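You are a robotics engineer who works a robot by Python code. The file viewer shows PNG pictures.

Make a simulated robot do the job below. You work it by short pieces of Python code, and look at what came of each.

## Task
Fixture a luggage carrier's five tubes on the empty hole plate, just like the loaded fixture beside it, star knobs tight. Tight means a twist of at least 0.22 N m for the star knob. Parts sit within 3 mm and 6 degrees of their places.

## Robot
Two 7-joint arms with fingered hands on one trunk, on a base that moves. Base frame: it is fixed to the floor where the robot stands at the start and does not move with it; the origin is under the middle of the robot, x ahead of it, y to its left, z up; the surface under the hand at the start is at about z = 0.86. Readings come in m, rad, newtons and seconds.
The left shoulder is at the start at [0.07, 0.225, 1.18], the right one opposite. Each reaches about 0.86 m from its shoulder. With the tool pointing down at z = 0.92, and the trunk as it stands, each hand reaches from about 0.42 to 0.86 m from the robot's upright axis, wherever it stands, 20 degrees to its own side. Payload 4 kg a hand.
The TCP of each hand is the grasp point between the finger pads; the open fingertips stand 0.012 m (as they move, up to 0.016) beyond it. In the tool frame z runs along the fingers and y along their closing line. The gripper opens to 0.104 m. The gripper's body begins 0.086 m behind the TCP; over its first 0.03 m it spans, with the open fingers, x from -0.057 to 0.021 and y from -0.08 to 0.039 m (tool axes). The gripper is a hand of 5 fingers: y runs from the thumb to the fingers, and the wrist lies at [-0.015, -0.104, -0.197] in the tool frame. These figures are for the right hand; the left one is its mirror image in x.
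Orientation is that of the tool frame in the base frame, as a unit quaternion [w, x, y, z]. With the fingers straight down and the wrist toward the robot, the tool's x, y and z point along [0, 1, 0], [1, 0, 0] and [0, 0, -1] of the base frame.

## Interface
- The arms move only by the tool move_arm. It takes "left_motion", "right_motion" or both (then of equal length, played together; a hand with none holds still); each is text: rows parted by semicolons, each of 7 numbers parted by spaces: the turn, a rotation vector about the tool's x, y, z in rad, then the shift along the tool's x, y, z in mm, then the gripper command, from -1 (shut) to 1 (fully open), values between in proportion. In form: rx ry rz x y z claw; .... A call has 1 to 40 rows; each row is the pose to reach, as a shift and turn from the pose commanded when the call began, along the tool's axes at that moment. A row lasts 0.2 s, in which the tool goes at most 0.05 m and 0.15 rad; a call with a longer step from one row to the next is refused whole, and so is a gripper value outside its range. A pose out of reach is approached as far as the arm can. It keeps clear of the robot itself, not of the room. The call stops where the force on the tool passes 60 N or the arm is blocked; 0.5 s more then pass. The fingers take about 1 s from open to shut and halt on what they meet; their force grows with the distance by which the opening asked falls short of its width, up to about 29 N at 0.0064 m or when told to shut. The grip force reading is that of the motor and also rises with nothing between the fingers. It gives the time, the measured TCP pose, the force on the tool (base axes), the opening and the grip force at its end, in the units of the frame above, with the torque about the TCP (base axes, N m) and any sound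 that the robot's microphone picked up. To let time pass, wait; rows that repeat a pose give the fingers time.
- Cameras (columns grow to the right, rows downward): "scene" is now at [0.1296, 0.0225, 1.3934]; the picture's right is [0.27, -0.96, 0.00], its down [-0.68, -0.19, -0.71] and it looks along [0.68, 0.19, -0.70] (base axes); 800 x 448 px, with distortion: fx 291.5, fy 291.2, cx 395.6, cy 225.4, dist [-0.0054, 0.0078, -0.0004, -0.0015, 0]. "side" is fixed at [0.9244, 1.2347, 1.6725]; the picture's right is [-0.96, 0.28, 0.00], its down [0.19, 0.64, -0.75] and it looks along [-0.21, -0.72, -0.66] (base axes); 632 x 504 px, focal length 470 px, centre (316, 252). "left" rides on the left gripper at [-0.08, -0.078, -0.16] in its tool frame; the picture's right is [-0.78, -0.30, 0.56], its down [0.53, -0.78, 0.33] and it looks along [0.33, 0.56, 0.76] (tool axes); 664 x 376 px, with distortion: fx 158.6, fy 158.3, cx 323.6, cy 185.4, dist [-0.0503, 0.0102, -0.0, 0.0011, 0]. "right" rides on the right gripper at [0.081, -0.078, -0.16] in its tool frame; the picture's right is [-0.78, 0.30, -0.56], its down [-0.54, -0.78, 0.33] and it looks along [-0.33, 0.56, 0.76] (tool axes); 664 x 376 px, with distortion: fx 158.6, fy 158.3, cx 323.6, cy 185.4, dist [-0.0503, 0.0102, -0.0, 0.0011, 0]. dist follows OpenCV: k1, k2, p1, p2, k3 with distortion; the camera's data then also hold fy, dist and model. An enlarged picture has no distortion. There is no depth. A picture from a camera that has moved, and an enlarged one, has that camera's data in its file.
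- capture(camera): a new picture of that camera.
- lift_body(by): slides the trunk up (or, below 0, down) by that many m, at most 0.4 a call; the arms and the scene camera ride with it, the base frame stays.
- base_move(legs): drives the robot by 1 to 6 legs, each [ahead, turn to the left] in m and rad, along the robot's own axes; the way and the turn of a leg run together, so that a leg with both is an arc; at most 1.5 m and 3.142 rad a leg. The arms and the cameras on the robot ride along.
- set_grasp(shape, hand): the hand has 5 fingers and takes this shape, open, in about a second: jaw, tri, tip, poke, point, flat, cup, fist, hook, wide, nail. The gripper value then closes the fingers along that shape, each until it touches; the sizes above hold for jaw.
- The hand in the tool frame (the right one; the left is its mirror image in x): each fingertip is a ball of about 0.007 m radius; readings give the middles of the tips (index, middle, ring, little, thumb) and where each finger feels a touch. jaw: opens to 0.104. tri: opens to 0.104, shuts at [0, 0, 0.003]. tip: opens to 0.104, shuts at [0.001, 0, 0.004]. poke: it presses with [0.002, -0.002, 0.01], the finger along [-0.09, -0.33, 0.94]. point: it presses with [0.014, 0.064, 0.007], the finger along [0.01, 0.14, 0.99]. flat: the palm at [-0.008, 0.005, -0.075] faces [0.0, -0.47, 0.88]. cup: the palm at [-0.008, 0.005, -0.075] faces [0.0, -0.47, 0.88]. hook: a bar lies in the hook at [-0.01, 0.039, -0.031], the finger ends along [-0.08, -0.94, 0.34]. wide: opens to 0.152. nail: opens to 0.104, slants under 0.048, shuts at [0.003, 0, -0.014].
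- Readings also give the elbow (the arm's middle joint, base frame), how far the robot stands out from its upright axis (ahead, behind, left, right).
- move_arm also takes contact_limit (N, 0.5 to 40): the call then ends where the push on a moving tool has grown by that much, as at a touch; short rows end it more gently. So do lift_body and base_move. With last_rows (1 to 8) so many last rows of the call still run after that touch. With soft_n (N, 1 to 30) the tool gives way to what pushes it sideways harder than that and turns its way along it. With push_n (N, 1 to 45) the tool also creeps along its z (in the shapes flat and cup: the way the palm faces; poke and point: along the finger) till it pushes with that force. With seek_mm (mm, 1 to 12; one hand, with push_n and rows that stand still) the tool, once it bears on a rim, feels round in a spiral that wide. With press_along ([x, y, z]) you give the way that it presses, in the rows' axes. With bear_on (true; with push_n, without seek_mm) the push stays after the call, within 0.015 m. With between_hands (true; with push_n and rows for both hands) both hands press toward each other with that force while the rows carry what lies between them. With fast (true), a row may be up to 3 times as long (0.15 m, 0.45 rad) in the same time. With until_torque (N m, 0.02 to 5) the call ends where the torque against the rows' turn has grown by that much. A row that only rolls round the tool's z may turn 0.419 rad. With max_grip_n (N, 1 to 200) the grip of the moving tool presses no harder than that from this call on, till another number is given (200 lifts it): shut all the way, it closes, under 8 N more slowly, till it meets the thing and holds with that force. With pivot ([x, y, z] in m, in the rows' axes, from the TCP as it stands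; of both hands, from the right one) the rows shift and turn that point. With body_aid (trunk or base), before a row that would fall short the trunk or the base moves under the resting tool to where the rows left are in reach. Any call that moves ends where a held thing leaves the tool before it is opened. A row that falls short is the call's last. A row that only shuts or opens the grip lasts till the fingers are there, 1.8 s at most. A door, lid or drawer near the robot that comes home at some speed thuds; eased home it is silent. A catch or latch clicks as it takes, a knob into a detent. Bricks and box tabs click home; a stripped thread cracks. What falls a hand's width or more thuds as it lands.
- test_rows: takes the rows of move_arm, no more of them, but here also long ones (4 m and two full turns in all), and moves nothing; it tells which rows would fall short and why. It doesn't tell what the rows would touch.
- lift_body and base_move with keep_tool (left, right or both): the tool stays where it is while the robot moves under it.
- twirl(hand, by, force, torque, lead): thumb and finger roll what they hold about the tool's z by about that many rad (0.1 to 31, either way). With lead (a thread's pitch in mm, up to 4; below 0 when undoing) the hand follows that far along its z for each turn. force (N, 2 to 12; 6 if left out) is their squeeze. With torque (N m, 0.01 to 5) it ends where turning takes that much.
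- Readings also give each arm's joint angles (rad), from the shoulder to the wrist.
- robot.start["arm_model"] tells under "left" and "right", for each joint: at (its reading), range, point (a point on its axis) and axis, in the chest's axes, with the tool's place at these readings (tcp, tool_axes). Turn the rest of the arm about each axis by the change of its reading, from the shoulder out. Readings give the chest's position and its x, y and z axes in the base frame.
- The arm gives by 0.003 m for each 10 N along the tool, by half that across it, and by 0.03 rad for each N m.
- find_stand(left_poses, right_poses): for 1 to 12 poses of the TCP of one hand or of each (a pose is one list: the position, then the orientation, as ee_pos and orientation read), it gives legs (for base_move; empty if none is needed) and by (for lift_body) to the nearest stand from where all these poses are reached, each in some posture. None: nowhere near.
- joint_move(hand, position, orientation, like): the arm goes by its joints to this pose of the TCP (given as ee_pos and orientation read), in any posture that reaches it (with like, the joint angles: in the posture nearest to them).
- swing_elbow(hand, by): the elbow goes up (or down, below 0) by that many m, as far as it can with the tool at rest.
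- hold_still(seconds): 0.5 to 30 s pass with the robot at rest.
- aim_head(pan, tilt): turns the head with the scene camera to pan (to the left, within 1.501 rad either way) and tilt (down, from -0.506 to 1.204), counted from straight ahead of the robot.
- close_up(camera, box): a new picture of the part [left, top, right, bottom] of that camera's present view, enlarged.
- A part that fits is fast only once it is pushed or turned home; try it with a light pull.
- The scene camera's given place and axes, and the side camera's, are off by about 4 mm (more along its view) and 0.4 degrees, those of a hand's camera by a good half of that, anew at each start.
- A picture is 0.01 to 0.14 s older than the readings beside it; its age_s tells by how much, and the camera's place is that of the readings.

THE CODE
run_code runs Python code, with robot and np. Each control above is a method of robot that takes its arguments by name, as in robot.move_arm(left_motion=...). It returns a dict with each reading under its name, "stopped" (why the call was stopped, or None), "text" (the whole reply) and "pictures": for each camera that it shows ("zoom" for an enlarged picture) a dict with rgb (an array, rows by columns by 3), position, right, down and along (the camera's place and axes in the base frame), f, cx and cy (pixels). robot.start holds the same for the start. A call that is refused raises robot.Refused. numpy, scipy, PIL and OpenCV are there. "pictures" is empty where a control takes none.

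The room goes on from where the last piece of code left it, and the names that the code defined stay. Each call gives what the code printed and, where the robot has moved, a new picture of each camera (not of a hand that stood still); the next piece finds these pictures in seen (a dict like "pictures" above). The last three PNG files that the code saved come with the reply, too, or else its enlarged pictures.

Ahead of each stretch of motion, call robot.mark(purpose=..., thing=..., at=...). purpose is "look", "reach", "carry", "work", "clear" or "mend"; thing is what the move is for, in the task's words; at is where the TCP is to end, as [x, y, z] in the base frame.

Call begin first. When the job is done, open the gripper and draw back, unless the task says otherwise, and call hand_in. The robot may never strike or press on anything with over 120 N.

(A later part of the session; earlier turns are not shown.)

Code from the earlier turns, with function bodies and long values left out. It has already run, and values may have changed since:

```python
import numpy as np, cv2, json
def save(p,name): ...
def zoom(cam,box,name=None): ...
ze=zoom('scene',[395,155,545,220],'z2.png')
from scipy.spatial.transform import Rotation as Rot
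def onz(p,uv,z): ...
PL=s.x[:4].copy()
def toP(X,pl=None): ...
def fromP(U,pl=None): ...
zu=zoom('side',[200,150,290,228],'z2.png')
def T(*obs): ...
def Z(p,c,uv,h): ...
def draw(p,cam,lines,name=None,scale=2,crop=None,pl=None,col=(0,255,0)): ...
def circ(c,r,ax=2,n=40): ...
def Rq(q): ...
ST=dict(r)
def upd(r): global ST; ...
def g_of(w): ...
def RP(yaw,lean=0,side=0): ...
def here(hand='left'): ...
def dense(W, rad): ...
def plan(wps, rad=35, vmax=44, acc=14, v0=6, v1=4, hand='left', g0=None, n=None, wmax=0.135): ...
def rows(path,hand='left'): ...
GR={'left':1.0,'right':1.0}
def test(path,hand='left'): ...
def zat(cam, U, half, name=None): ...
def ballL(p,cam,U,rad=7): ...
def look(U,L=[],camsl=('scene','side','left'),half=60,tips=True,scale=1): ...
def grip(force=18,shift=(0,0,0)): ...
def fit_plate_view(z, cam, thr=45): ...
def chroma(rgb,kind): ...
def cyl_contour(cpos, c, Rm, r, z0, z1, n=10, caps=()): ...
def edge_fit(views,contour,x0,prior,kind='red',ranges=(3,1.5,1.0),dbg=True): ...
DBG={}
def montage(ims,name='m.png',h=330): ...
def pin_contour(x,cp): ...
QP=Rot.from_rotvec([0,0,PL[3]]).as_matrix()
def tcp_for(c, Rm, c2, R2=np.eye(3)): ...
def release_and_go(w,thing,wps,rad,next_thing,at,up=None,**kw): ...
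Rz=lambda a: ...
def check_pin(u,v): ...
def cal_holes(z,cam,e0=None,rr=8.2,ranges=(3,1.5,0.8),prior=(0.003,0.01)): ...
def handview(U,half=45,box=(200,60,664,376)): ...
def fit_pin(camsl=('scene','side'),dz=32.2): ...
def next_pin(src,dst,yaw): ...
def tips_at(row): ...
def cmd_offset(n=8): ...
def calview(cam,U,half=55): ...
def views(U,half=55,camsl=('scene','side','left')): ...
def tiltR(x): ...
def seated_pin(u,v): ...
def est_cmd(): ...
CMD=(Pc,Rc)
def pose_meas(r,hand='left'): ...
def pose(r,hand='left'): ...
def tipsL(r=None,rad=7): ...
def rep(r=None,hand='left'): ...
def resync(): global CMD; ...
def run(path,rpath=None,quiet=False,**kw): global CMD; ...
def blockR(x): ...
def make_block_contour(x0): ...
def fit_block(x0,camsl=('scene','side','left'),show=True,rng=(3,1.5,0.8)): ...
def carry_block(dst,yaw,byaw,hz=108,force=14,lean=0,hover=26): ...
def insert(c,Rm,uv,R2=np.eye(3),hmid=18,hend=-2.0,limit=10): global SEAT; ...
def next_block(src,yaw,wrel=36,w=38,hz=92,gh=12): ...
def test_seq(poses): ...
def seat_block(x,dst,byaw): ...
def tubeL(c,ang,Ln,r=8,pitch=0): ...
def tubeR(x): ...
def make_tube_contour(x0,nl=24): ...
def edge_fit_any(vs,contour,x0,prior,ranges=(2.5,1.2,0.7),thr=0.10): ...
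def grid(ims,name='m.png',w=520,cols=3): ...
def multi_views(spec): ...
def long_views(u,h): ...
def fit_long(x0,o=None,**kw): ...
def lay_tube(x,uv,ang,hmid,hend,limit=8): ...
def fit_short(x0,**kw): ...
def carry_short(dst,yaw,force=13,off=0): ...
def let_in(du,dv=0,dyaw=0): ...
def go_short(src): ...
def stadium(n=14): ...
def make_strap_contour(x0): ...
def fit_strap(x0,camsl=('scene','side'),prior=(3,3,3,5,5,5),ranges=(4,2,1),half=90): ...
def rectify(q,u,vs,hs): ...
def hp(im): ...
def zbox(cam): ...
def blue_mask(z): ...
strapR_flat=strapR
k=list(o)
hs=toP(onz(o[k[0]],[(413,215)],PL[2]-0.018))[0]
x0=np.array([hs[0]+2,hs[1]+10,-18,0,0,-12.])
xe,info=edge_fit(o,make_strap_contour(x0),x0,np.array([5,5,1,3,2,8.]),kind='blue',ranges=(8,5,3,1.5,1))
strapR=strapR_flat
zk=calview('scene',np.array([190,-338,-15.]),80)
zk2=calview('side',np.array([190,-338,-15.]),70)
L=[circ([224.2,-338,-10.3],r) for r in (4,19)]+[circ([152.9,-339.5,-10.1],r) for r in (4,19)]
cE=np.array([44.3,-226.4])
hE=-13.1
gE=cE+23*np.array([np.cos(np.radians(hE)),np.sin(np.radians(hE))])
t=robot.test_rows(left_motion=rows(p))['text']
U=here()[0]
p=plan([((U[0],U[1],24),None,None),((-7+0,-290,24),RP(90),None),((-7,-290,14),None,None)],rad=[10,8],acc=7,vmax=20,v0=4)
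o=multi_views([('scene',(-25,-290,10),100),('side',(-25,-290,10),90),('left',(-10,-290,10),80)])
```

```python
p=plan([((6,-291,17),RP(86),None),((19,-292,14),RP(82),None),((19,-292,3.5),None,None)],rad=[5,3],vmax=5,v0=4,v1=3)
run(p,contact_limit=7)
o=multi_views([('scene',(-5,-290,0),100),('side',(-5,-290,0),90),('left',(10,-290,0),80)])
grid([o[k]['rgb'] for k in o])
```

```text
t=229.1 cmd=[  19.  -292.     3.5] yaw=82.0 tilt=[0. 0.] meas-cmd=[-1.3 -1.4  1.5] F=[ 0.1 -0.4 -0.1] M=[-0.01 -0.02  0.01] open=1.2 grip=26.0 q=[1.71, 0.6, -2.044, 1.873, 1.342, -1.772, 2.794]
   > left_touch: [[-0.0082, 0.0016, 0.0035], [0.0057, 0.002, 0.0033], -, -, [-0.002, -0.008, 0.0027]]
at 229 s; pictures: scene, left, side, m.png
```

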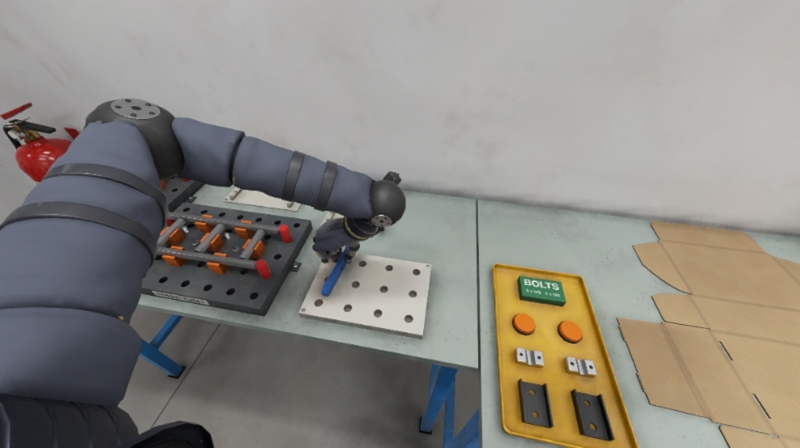

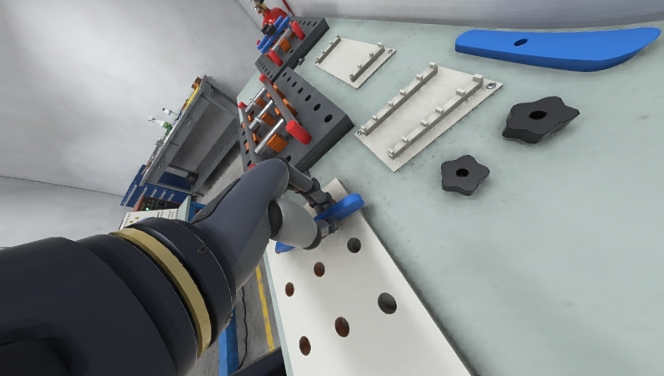

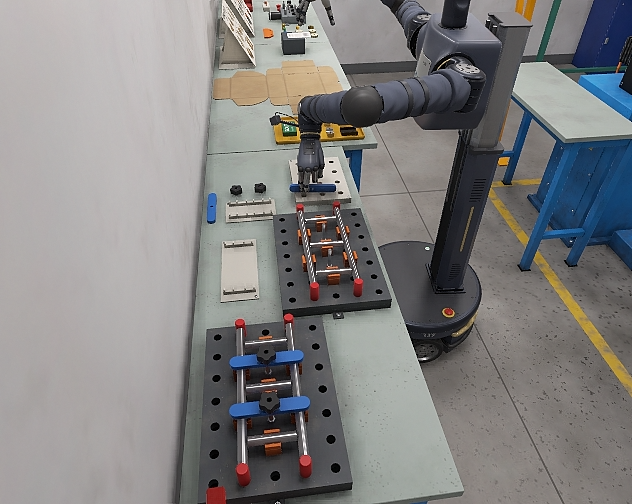

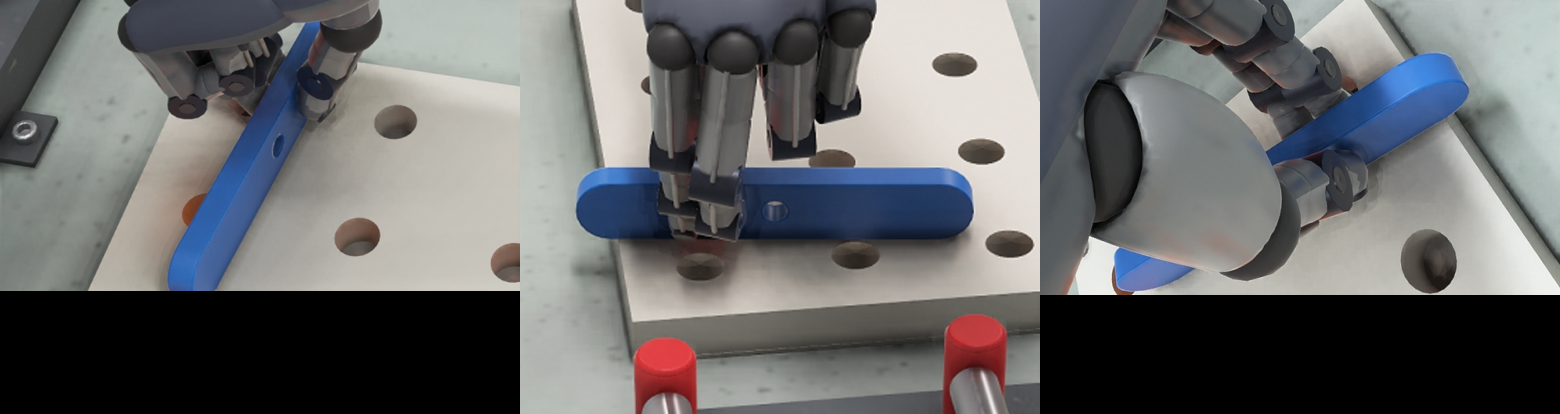

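```python
P0,R0=CMD
def rel(x,y,z,w): return (P0+R0@np.array([x,y,z])/1000,R0,g_of(w))
p=[rel(0,0,0,42),rel(6,-2,-3,42),rel(14,-7,-6,42),rel(18,-13,-6,42),rel(18,-18,-6,42),rel(18,-22,-7,42),rel(18,-26,-8.5,42),rel(18,-28,-11,42),rel(18,-27,-22,42),rel(19,-23,-36,42),rel(20,-20,-44,42)]
t=robot.test_rows(left_motion=rows(p))['text'];assert t.startswith('every'),t
run(p)
xs,o=fit_strap([-5,-307,-12,0,0,-5],camsl=('scene','side'),ranges=(9,5,3,1.5,1),prior=(6,6,1,2,2,8))
```

```text
t=232.8 cmd=[  -3.6 -309.    47.5] yaw=82.0 tilt=[0. 0.] meas-cmd=[ 0.1 -0.  -0.6] F=[ 0.7  0.3 -0.2] M=[-0.01  0.02  0.01] open=42.1 grip=0.1 q=[1.82, 0.581, -2.028, 1.967, 1.468, -1.824, 2.857]
strap [  -5.17 -304.61  -11.38  -22.61    1.34   -5.73] {'scene': (5, 56), 'side': (45, 56)}
at 233 s; pictures: scene, left, side, m.png
```

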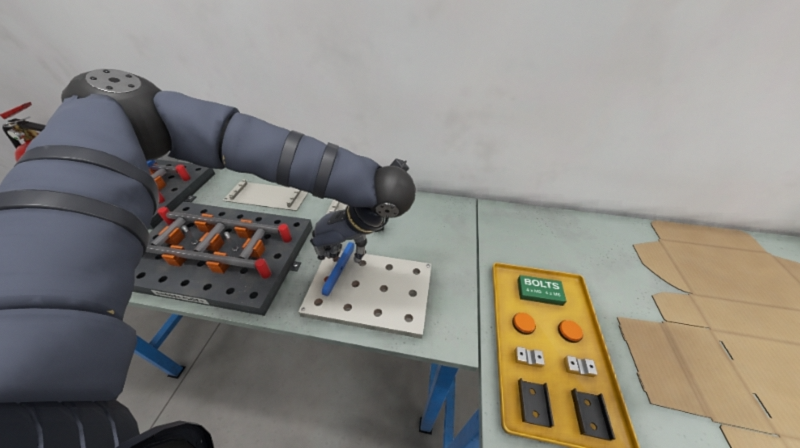

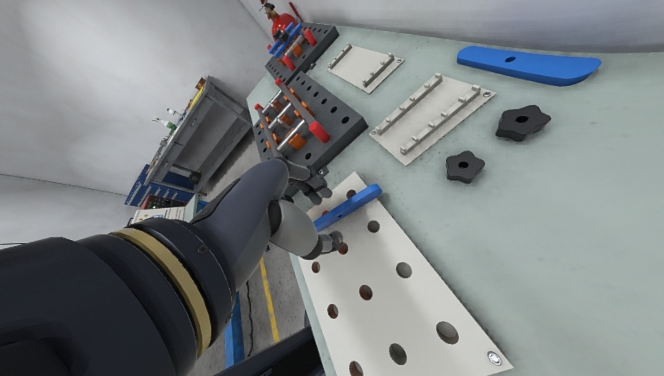

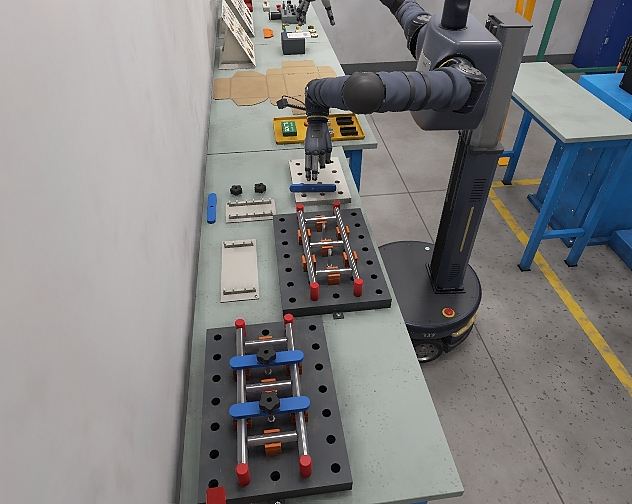

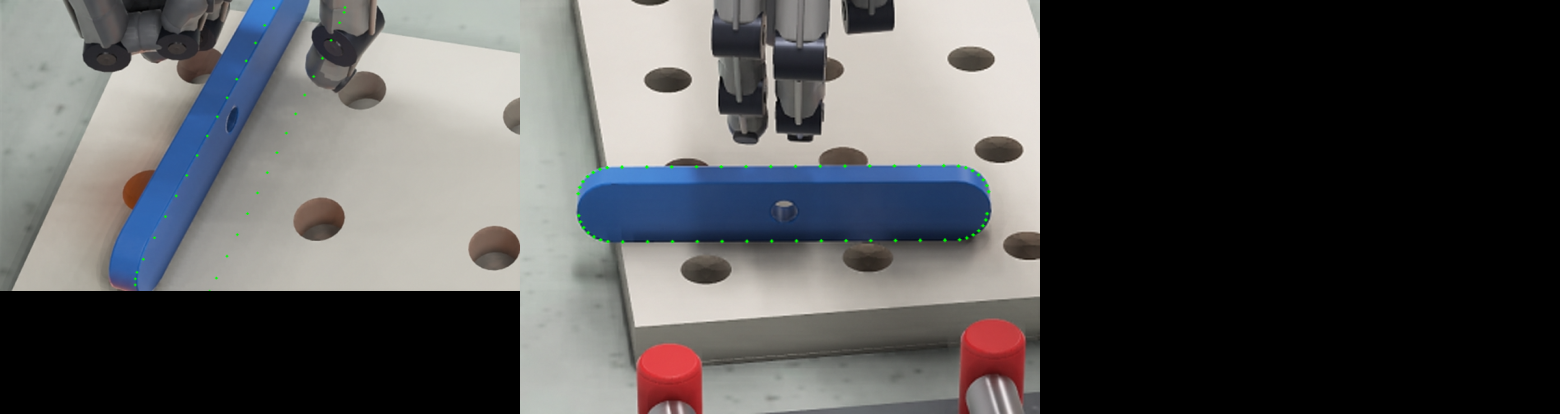

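```python
q=o['scene'];print(q['rgb'].shape)
sc_=800/520
hs=toP(onz(q,[(232*sc_,119*sc_)],PL[2]+0.0))[0];q2=o['side'];hs2=toP(onz(q2,[((784-520)*632/520,211*632/520)],PL[2]))[0];print(hs,hs2)
print(toP(onz(q2,[((612-520)*632/520,183*632/520),((958-520)*632/520,182*632/520),((612-520)*632/520,166.5*632/520),((958-520)*632/520,166*632/520)],PL[2]+0.012)))
print(tipsL()[[0,1,4]])
```

```text
(448, 800, 3)
[  -4.4138 -298.1012    0.    ] [  -3.4367 -288.2458    0.    ]
[[  53.9163 -294.4826   12.    ]
 [ -61.3065 -280.1386   12.    ]
 [  52.9453 -304.4575   12.    ]
 [ -62.8535 -289.7414   12.    ]]
[[   9.7023 -281.0298   43.3582]
 [  -7.171  -280.34     42.5919]
 [  -7.2557 -337.6015   44.3928]]
at 233 s; pictures: none, as the robot has not moved
```

```python
c0=np.array([-3.9,-293.1]);ey=np.array([np.cos(np.radians(82.8)),np.sin(np.radians(82.8))])
def at(d,h): return (*(c0+ey*(5-21-d)),h)
p=plan([(at(-5,9.5),RP(82.8),None),(at(10,10.5),None,None),(at(16,14),None,None),(at(16,45),None,None)],rad=[5,3,3],vmax=8,acc=4,v0=4)
t=robot.test_rows(left_motion=rows(p))['text'];assert t.startswith('every'),t
run(p)
xs,o=fit_strap([-6,-310,-12,0,0,-7],camsl=('scene','side'),ranges=(9,5,3,1.5,1),prior=(6,6,0.5,0.3,0.3,8))
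```

```text
t=235.6 cmd=[  -7.9 -324.8   45. ] yaw=82.8 tilt=[0. 0.] meas-cmd=[1.  1.1 1.7] F=[ 0.2 -0.3 -0.4] M=[ 0.   -0.02  0.  ] open=42.0 grip=0.1 q=[1.824, 0.527, -2.04, 1.946, 1.506, -1.808, 2.902]
strap [  -6.26 -308.95  -12.22    0.68   -0.12  -10.14] {'scene': (30, 56), 'side': (52, 56)}
at 236 s; pictures: scene, left, side, m.png
```

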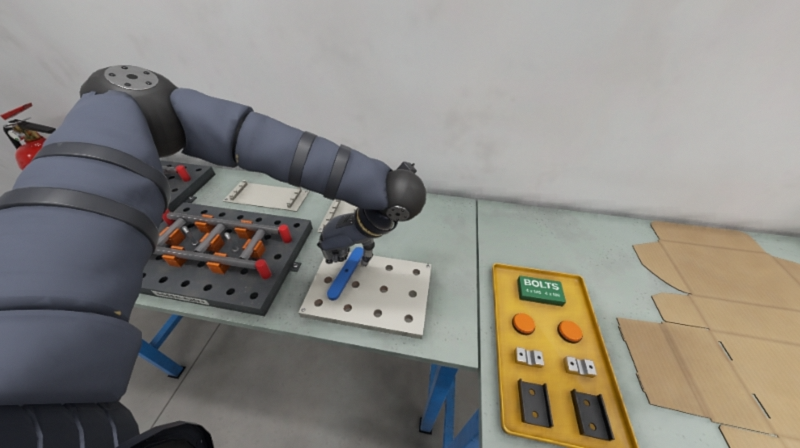

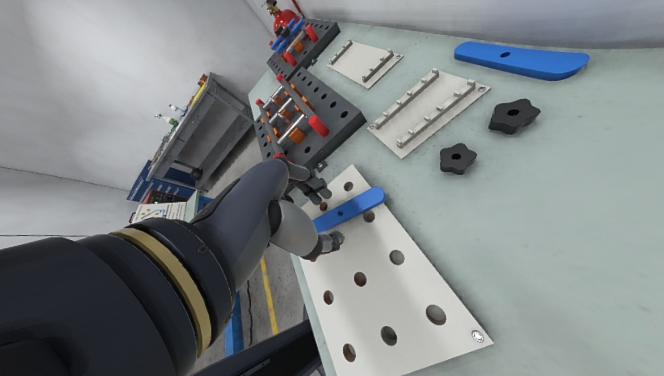

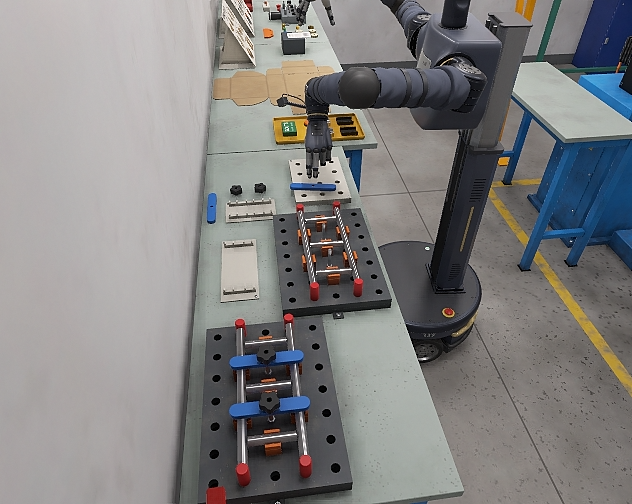

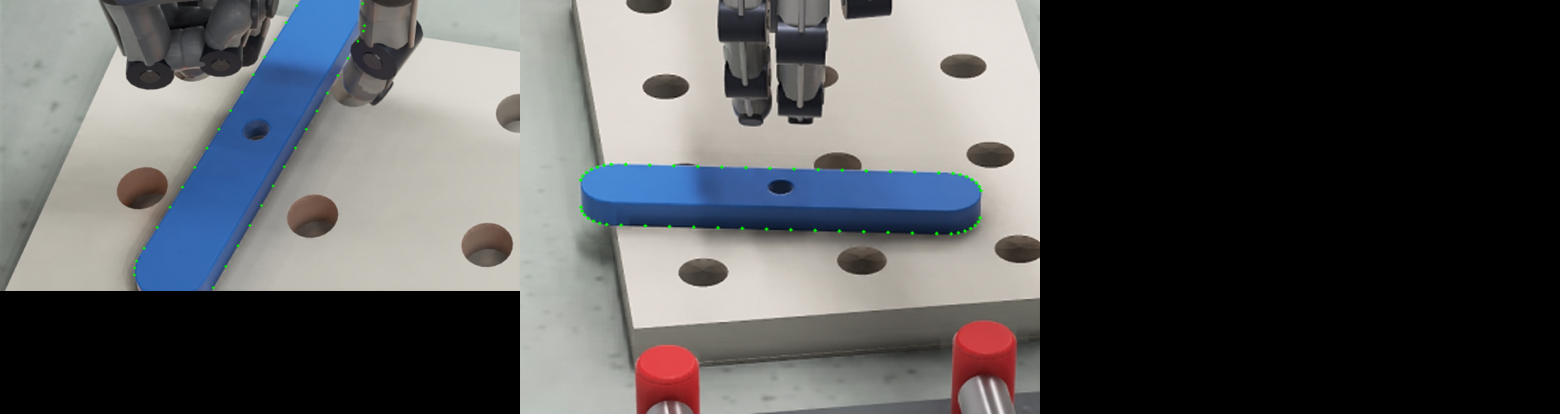

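```python
robot.mark(purpose='reach',thing='clamp strap',at=fromP([xs[0],xs[1],-12])[0].tolist())
r=upd(robot.set_grasp(shape='nail',hand='left'));GR['left']=1.0;resync()
p=plan([((xs[0],xs[1],24),RP(90+xs[5]),35)],acc=4,vmax=8,v0=4)
p=[(P,R,g_of(35)) for P,R,g in p]+[(p[-1][0],p[-1][1],g_of(35))]
run(p);print(np.array(ST['left_fingertips'])*1000)
o=look((xs[0],xs[1],25),[],half=65)
```

```text
t=238.1 cmd=[  -6.3 -309.    24. ] yaw=79.9 tilt=[-0. -0.] meas-cmd=[-0.2  0.3  0.5] F=[0.3 0.3 0.3] M=[-0.01  0.02  0.03] open=38.6 grip=11.1 q=[1.794, 0.567, -2.077, 1.97, 1.421, -1.765, 2.859]
[[ -2.3  24.4 -13.4]
 [  8.6  -3.  -47.2]
 [ 24.7  -7.1 -55.3]
 [ 35.6  -8.7 -61.8]
 [ -1.1 -27.8 -14.2]]
at 238 s; pictures: scene, left, side, z1.png, z2.png, z3.png
```

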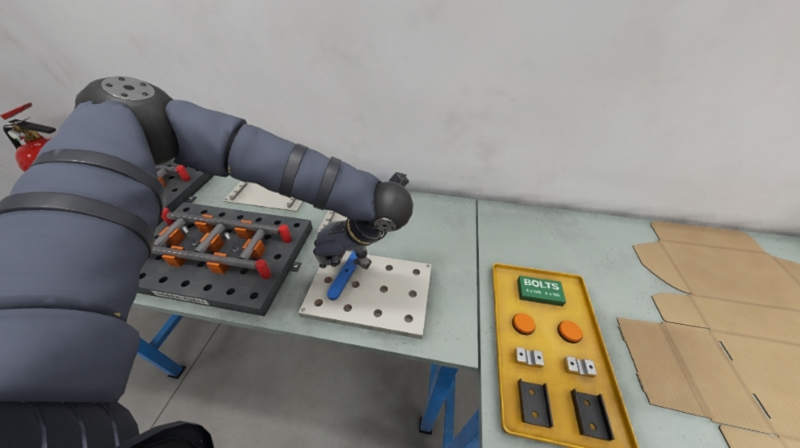

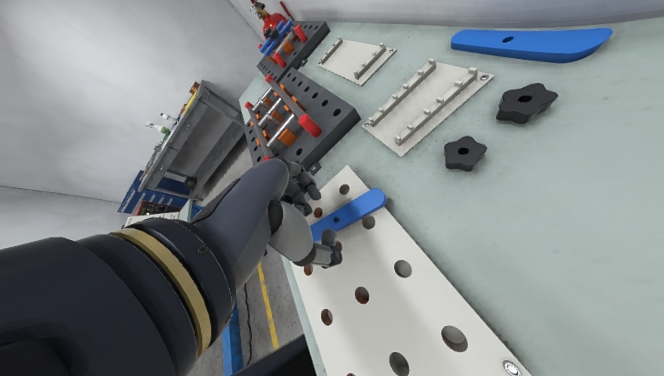

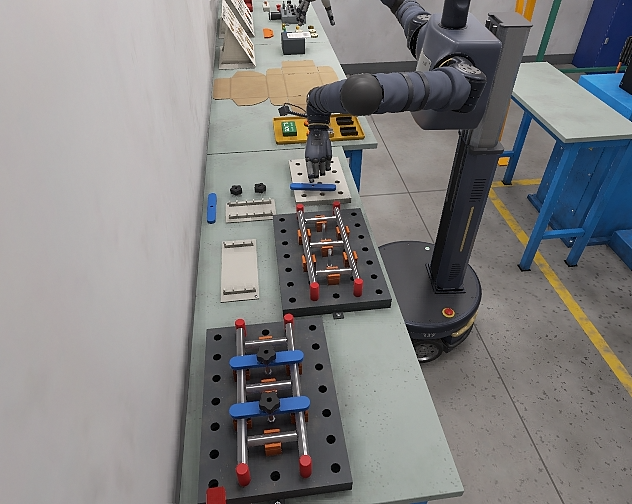

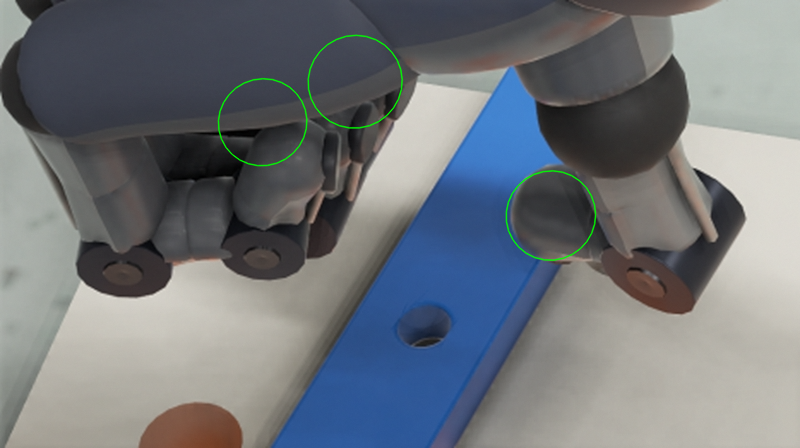

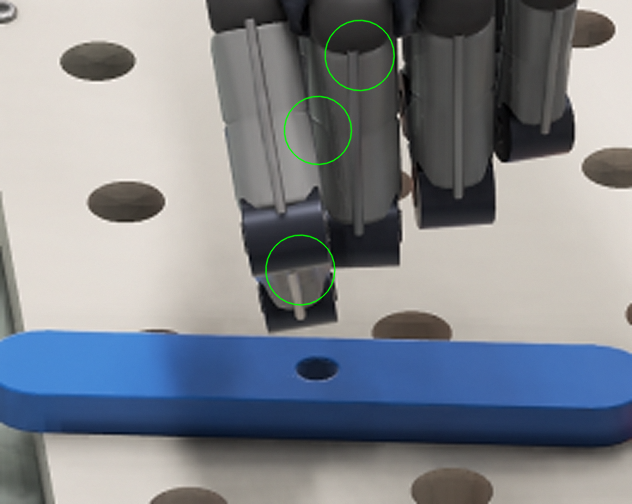

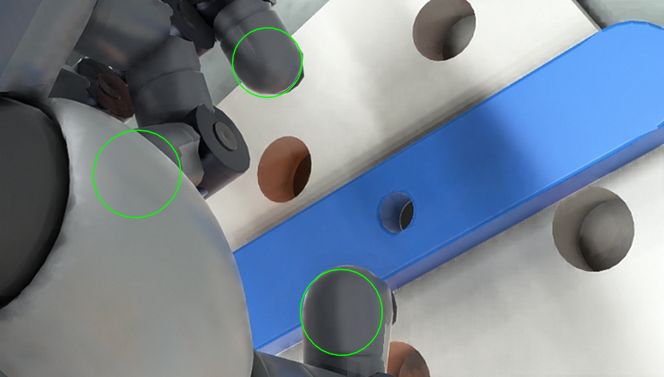

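```python
Rn=RP(90+xs[5]);off=(Rn@np.array([2.2,1.0,0]))@QP
c=np.array([xs[0],xs[1],0])+off;c[2]=0
run(plan([((c[0],c[1],-6),Rn,35)],acc=7,vmax=16,v0=5,v1=4),quiet=True)
run(plan([((c[0],c[1],-23),Rn,35)],vmax=4,v0=4,v1=3),contact_limit=3)
print(np.array(ST['left_fingertips'])[[0,4]]*1000, tipsL()[[0,4]])
o=look((xs[0],xs[1],-5),[],half=55,tips=False)
```

```text
t=240.9 cmd=[  -8.2 -307.6  -17.8] yaw=79.9 tilt=[0. 0.] meas-cmd=[-0.1 -0.1 -0.3] F=[ 0.8 -0.1  0. ] M=[-0.01 -0.   -0.03] open=35.2 grip=0.0 q=[1.712, 0.546, -2.119, 1.941, 1.347, -1.71, 2.896]
   > left_touch: [[-0.0043, 0.0214, -0.0066], -, -, -, -]
   > stopped in row 5 (left hand): the force on the tool changed by as much as was asked; the commanded pose now lies on the row's line, as far along as the tool got
[[ -2.3  24.4 -13.4]
 [ -0.9 -25.1 -14.7]] [[  -1.733  -283.9998   -4.775 ]
 [ -11.6759 -332.5079   -3.3589]]
at 241 s; pictures: scene, left, side, z1.png, z2.png, z3.png
```

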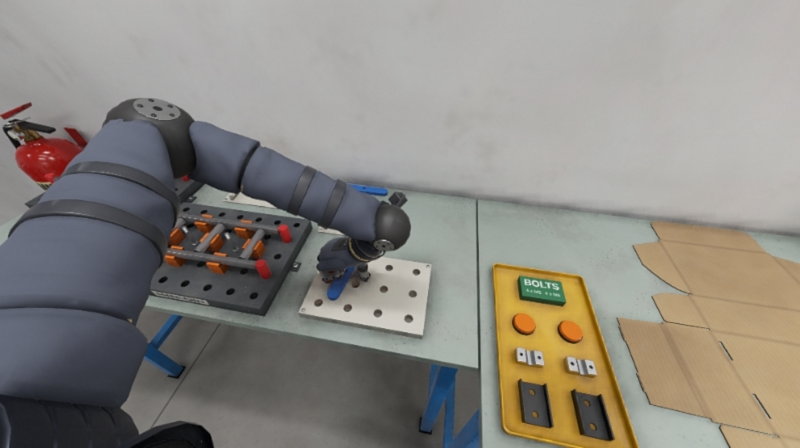

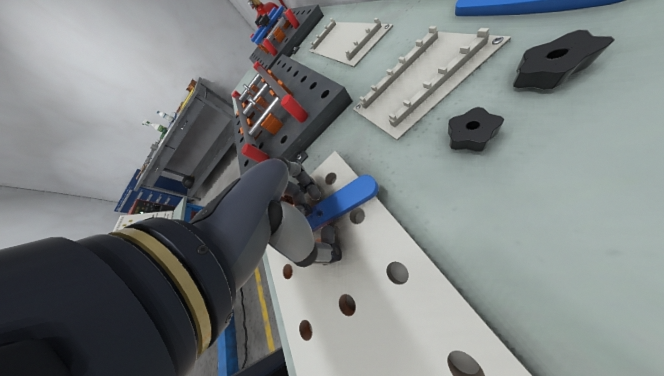

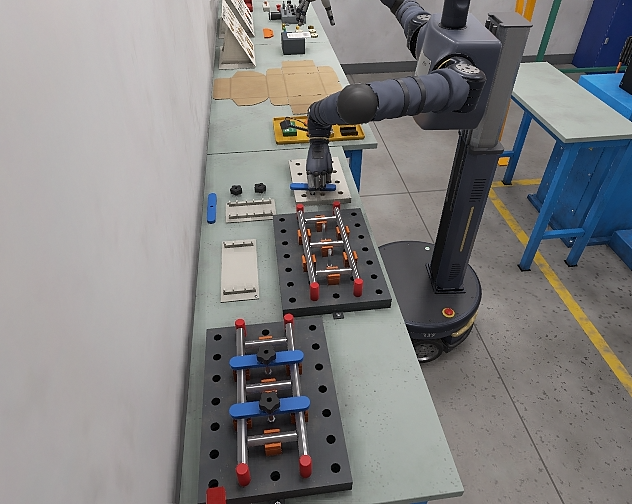

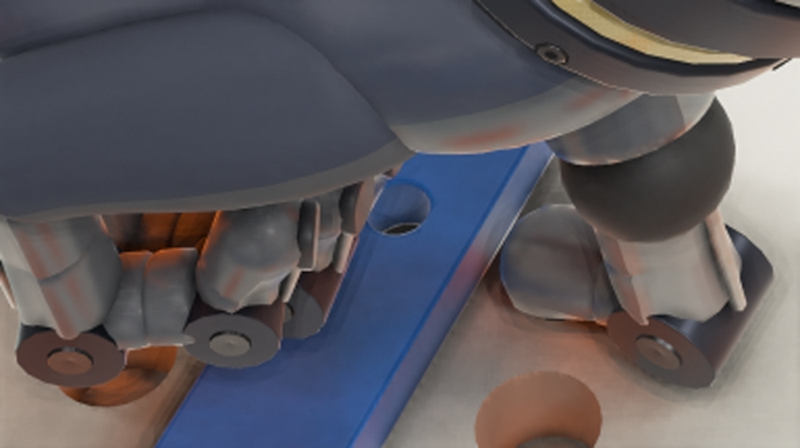

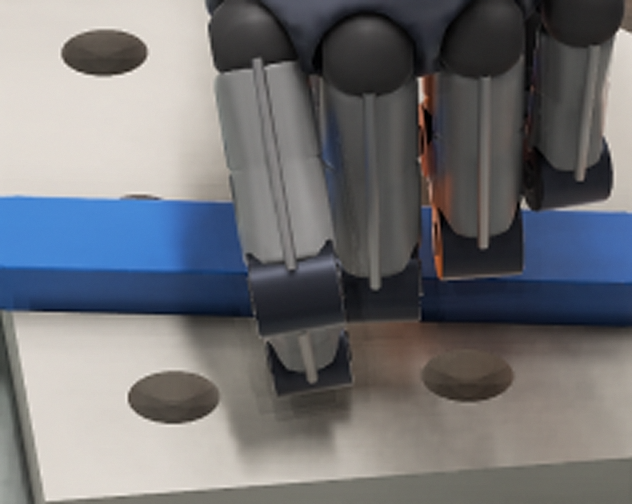

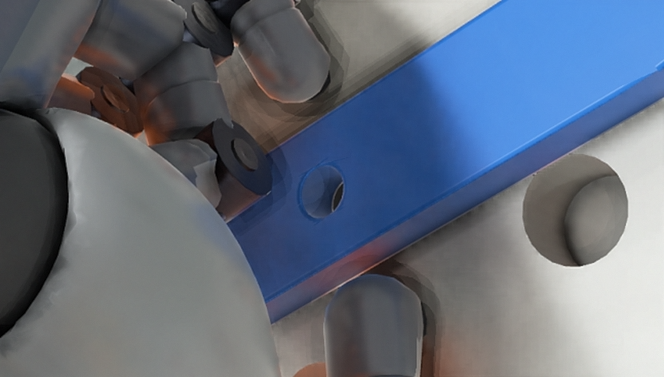

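```python
P1,R1=CMD
run([(P1,R1,g_of(33)),(P1,R1,-1)],push_n=3,max_grip_n=14)
print(np.array(ST['left_fingertips'])[[0,4]]*1000)
U=here()[0]
robot.mark(purpose='carry',thing='clamp strap',at=fromP([0,50,30])[0].tolist())
run([(fromP(U+[0,0,d])[0],CMD[1],-1) for d in (3,9,15,19)])
print(np.array(ST['left_fingertips'])[[0,4]]*1000)
U=here()[0]
xs2,o=fit_strap([xs[0],xs[1],U[2]+5.5,0,0,xs[5]],camsl=('scene','side'),ranges=(4,2,1))
def in_tool(x):
    P,R=pose_meas(ST);c=R.T@(fromP(x[:3])[0]-P)*1000;print('strap underside in tool',c.round(1),'rot',np.degrees(Rot.from_matrix((R.T@QP@strapR(x)).T@Rot.from_rotvec([np.pi,0,0]).as_matrix()).as_rotvec()).round(1))
in_tool(xs2)
save(zoom('left',[270,165,390,245]),'z1.png')
```

```text
t=242.2 cmd=[  -7.8 -307.6  -19.8] yaw=79.8 tilt=[0. 0.] meas-cmd=[-0.1  0.5  1.9] F=[-1.1 -1.   1.1] M=[ 0.05 -0.01  0.02] open=21.4 grip=14.0 q=[1.71, 0.546, -2.119, 1.939, 1.346, -1.709, 2.896]
   > left_touch: [[-0.0031, 0.0134, -0.0114], -, -, -, [-0.0014, -0.0155, -0.0146]]
[[ -2.6  14.7 -13.9]
 [ -2.3 -21.  -15. ]]
t=243.5 cmd=[  -7.8 -307.6   -0.8] yaw=79.8 tilt=[0. 0.] meas-cmd=[ 0.9 -0.8 -1.6] F=[ 0.9  0.  -2.4] M=[-0.01  0.01  0.03] open=17.2 grip=13.5 q=[1.742, 0.559, -2.096, 1.957, 1.375, -1.738, 2.882]
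   > left_touch: [[-0.0017, 0.0113, -0.0099], -, -, -, [-0.001, -0.0128, -0.011]]
[[ -4.1  16.  -13.8]
 [ -3.2 -19.2 -14.2]]
strap [  -5.23 -309.29    4.35   -0.06    0.46  -10.14] {'scene': (15, 56), 'side': (45, 56)}
strap underside in tool [-1.7 -0.7 -6.8] rot [   0.5    0.  -179.8]
at 244 s; pictures: scene, left, side, m.png, z1.png
```

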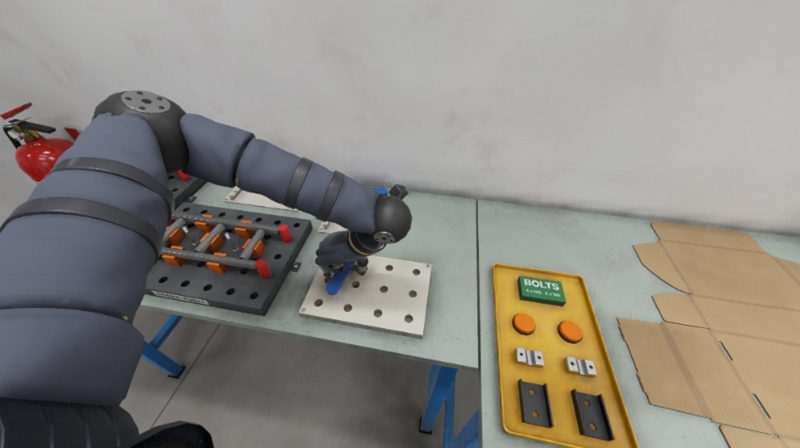

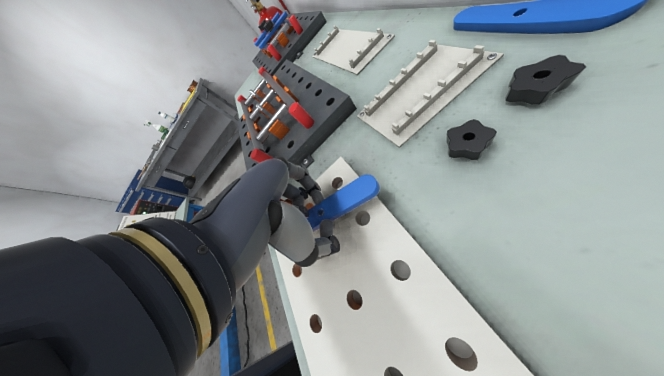

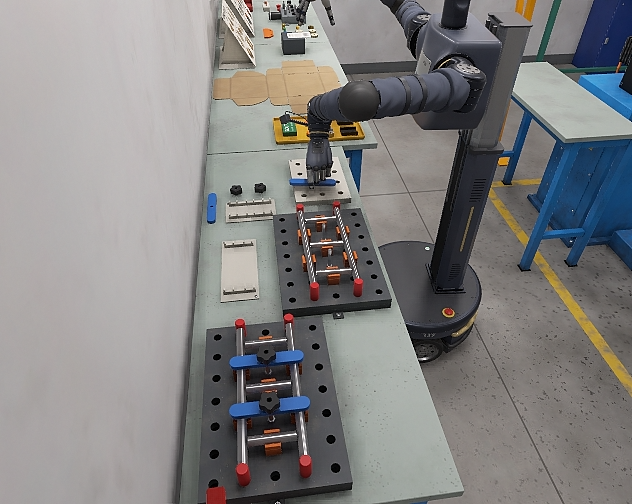

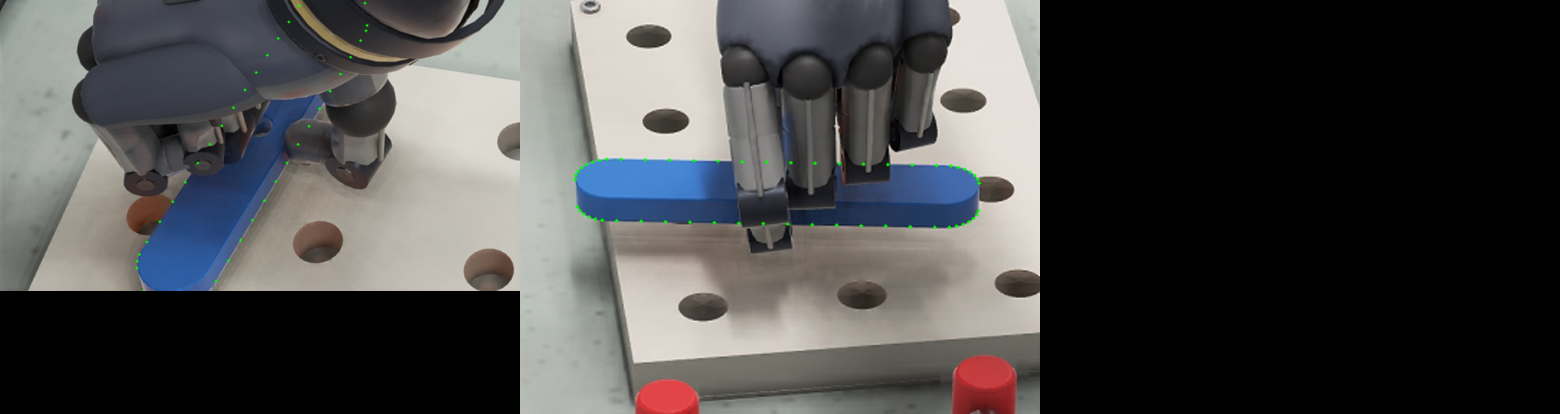

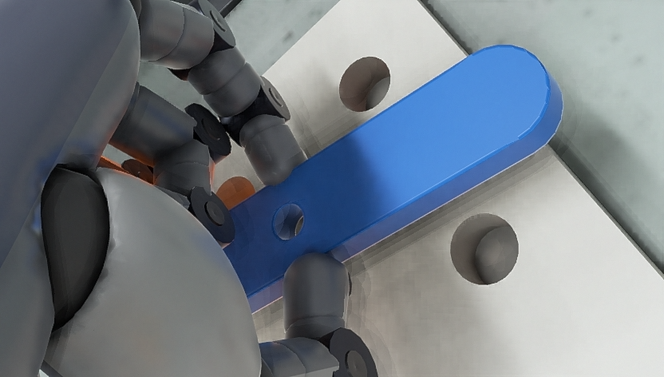

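```python
U1,R1=tcp_for(xs2[:3],strapR(xs2),[0,50,61])
p=plan([((U[0],U[1],U1[2]+12),None,None),((U1[0],U1[1],U1[2]+12),R1,None),(U1,None,None)],rad=[45,10],acc=6,vmax=30,v0=4)
t=robot.test_rows(left_motion=rows(p))['text'];assert t.startswith('every'),t
run(p)
xs,o=fit_strap([0,50,61,0,0,0],camsl=('scene','side','left'),ranges=(4,2,1),half=85);in_tool(xs)
zs_=calview('left',np.array([0,50,66.]),35)
draw(zs_,None,[circ(xs[:3]+10*strapR(xs)[:,2],4.5),circ(xs[:3],4.5),circ([0,50,54],4)],'z1.png',scale=1);
```

```text
t=247.6 cmd=[-2.7 51.2 55.8] yaw=90.0 tilt=[-0.1 -0.4] meas-cmd=[-0.2 -1.3  0.7] F=[-1.4  0.4 -2.9] M=[0.02 0.   0.01] open=17.2 grip=13.6 q=[2.002, 1.452, -2.173, 1.796, 0.995, -1.669, 2.023]
   > left_touch: [[-0.001, 0.0114, -0.0092], -, -, -, [-0.0006, -0.0125, -0.0114]]
strap [-0.76 50.02 61.37 -1.04  0.49  0.11] {'scene': (27, 56), 'side': (47, 56), 'left': (17, 56)}
strap underside in tool [-2.2  0.1 -4.9] rot [ -1.1  -1.7 179.9]
at 248 s; pictures: scene, left, side, m.png, z1.png
```

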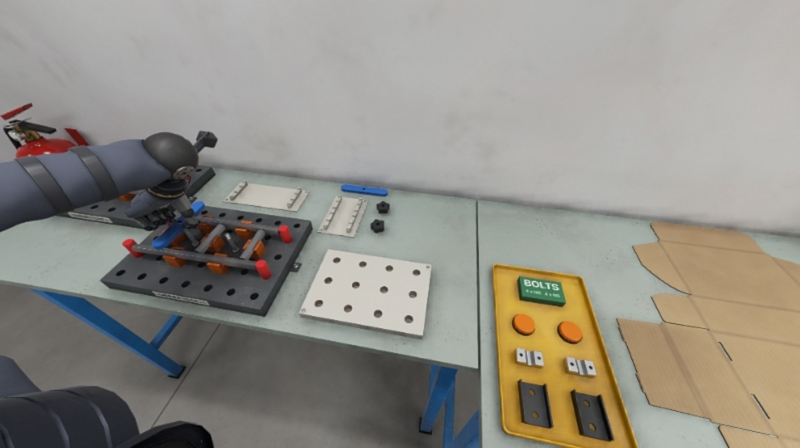

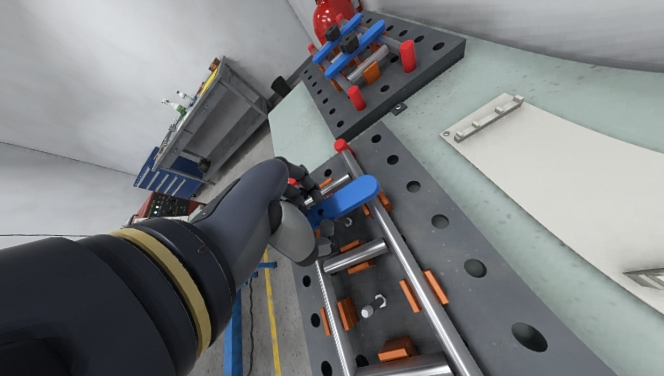

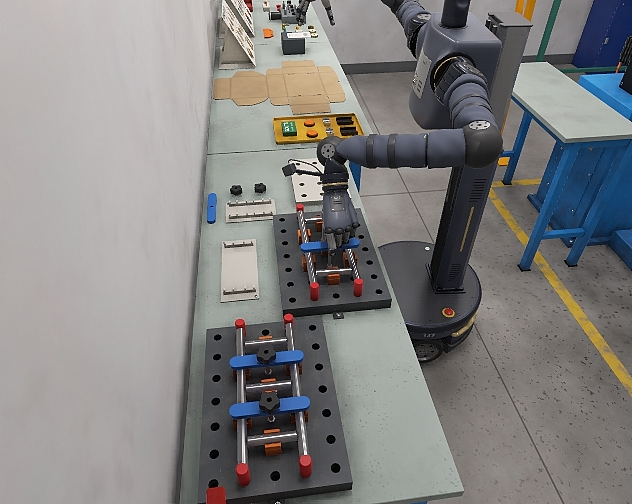

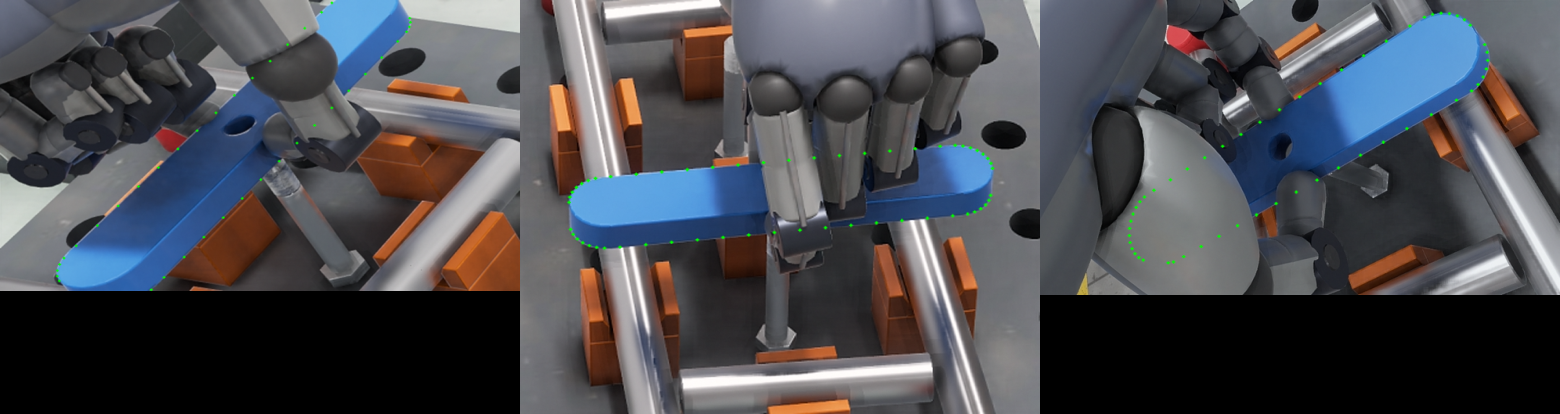

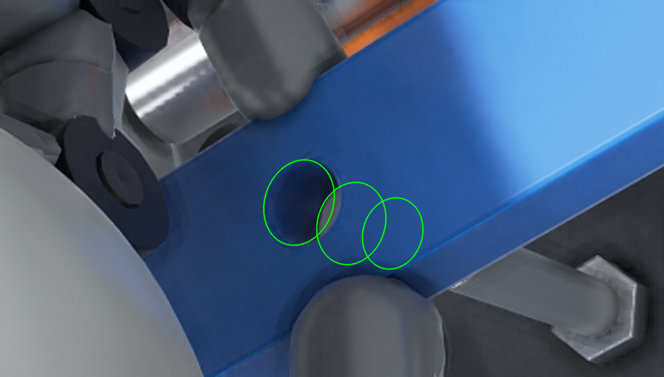

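```python
def lay_strap(x,uv,hmid=57.5,hend=35.2,limit=5):
    U1,R1=tcp_for(x[:3],strapR(x),[*uv,hmid]);U2,_=tcp_for(x[:3],strapR(x),[*uv,hend])
    return run(plan([(U1,R1,None),(U2,None,None)],rad=1,vmax=5,v0=2.5,v1=3,acc=3),contact_limit=limit)
xs[0]=-0.5;xs[3]*=0.5
lay_strap(xs,(0,50))
xs,o=fit_strap([0,50,here()[0][2]+5.5,0,0,0],camsl=('scene','side','left'),ranges=(4,2,1),half=85)
```

```text
t=249.1 cmd=[-2.2 51.3 29.6] yaw=89.9 tilt=[-0.7 -0.9] meas-cmd=[0.7 0.1 0.8] F=[ 0.3  0.1 -0.9] M=[ 0.03 -0.01 -0.03] open=17.2 grip=13.9 q=[1.937, 1.435, -2.192, 1.785, 0.97, -1.604, 2.08]
   > left_touch: [[-0.0018, 0.0115, -0.01], -, -, -, [-0.0006, -0.0127, -0.0113]]
strap [ 0.55 50.16 35.75 -0.44  0.12  0.09] {'scene': (24, 56), 'side': (41, 56), 'left': (26, 56)}
at 249 s; pictures: scene, left, side, m.png
```

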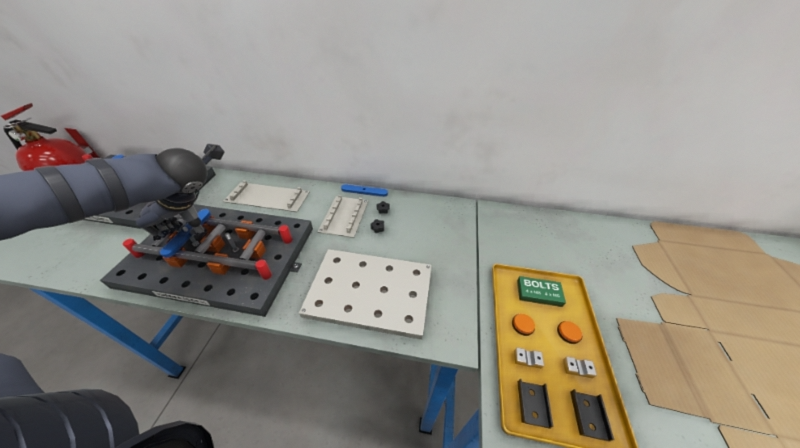

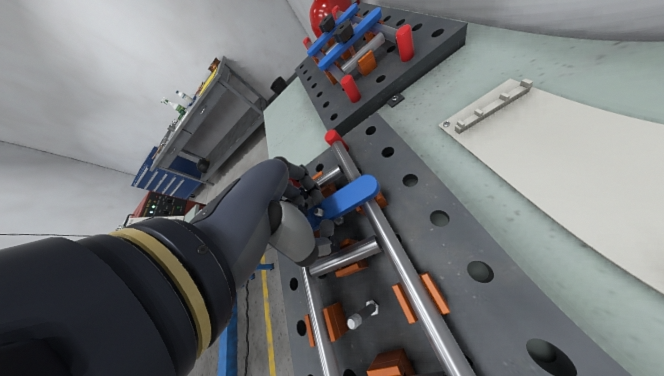

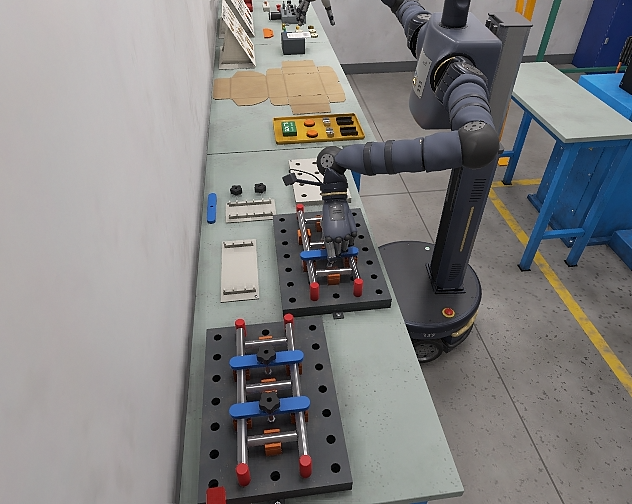

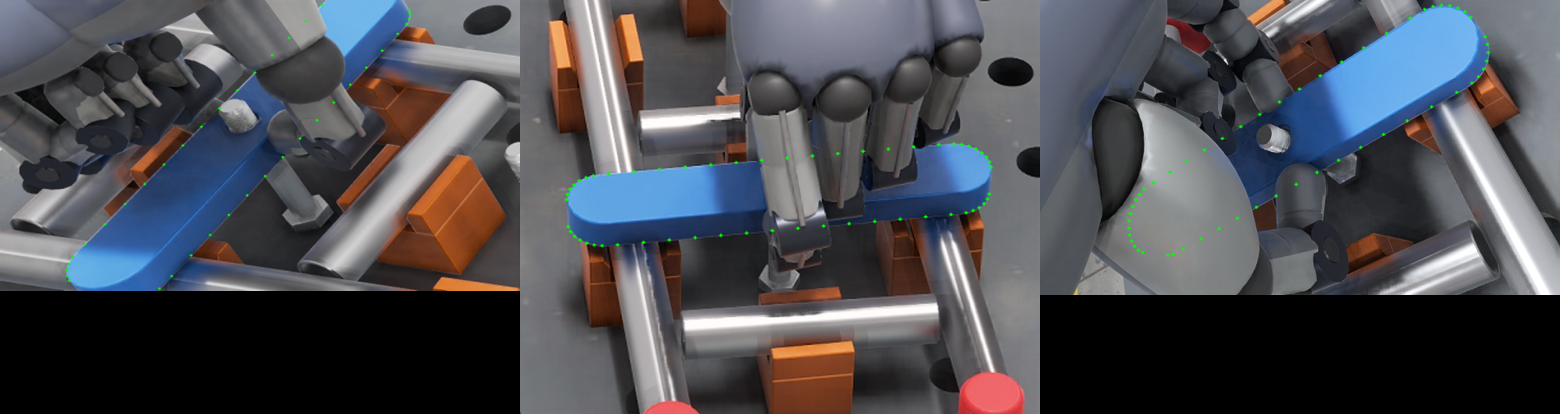

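```python
U=here()[0];Rd=RP(0,-11)
def tcp_from_tip(Ut,R,tip): return np.array(Ut,float)-(R@np.array(tip))@QP
Ut=tcp_from_tip([296.3,-266,8],Rd,[-3,58,3]);print(Ut)
robot.mark(purpose='clear',thing='clamp strap',at=fromP(U)[0].tolist())
run([(fromP(U+[0,0,0.5])[0],CMD[1],g_of(31))],quiet=True)
robot.mark(purpose='reach',thing='clamp strap',at=fromP(Ut-[0,0,22])[0].tolist())
p=plan([((U[0],U[1],U[2]+22),None,None),((U[0],U[1],88),None,None),((Ut[0]-20,Ut[1],72),Rd,103),(Ut,None,None)],rad=[1,28,35],acc=9)
t=robot.test_rows(left_motion=rows(p))['text'];assert t.startswith('every'),t
run(p);print(np.array(ST['left_fingertips'])*1000,tipsL()[[0,4]])
o=look((296,-266,0),[circ([296.3,-266,-20],4.5)],half=70)
```

```text
[ 239.9381 -263.       22.0118]
t=255.7 cmd=[ 239.9 -263.    22. ] yaw=-0.0 tilt=[11.  0.] meas-cmd=[-0.8 -0.5 -1.4] F=[ 0.3 -0.7 -0.5] M=[-0.01 -0.03  0.04] open=92.3 grip=0.0 q=[1.642, 0.627, -1.923, 1.086, 1.503, -0.941, 0.639]
[[ -0.8  57.8   2. ]
 [  9.2  -3.4 -47.2]
 [ 25.3  -6.9 -54.7]
 [ 35.9  -7.4 -61.8]
 [  0.5 -59.    1.9]] [[ 295.4611 -264.3796    7.5462]
 [ 180.8456 -263.0237   30.027 ]]
at 257 s; pictures: scene, left, side, z1.png, z2.png, z3.png
```

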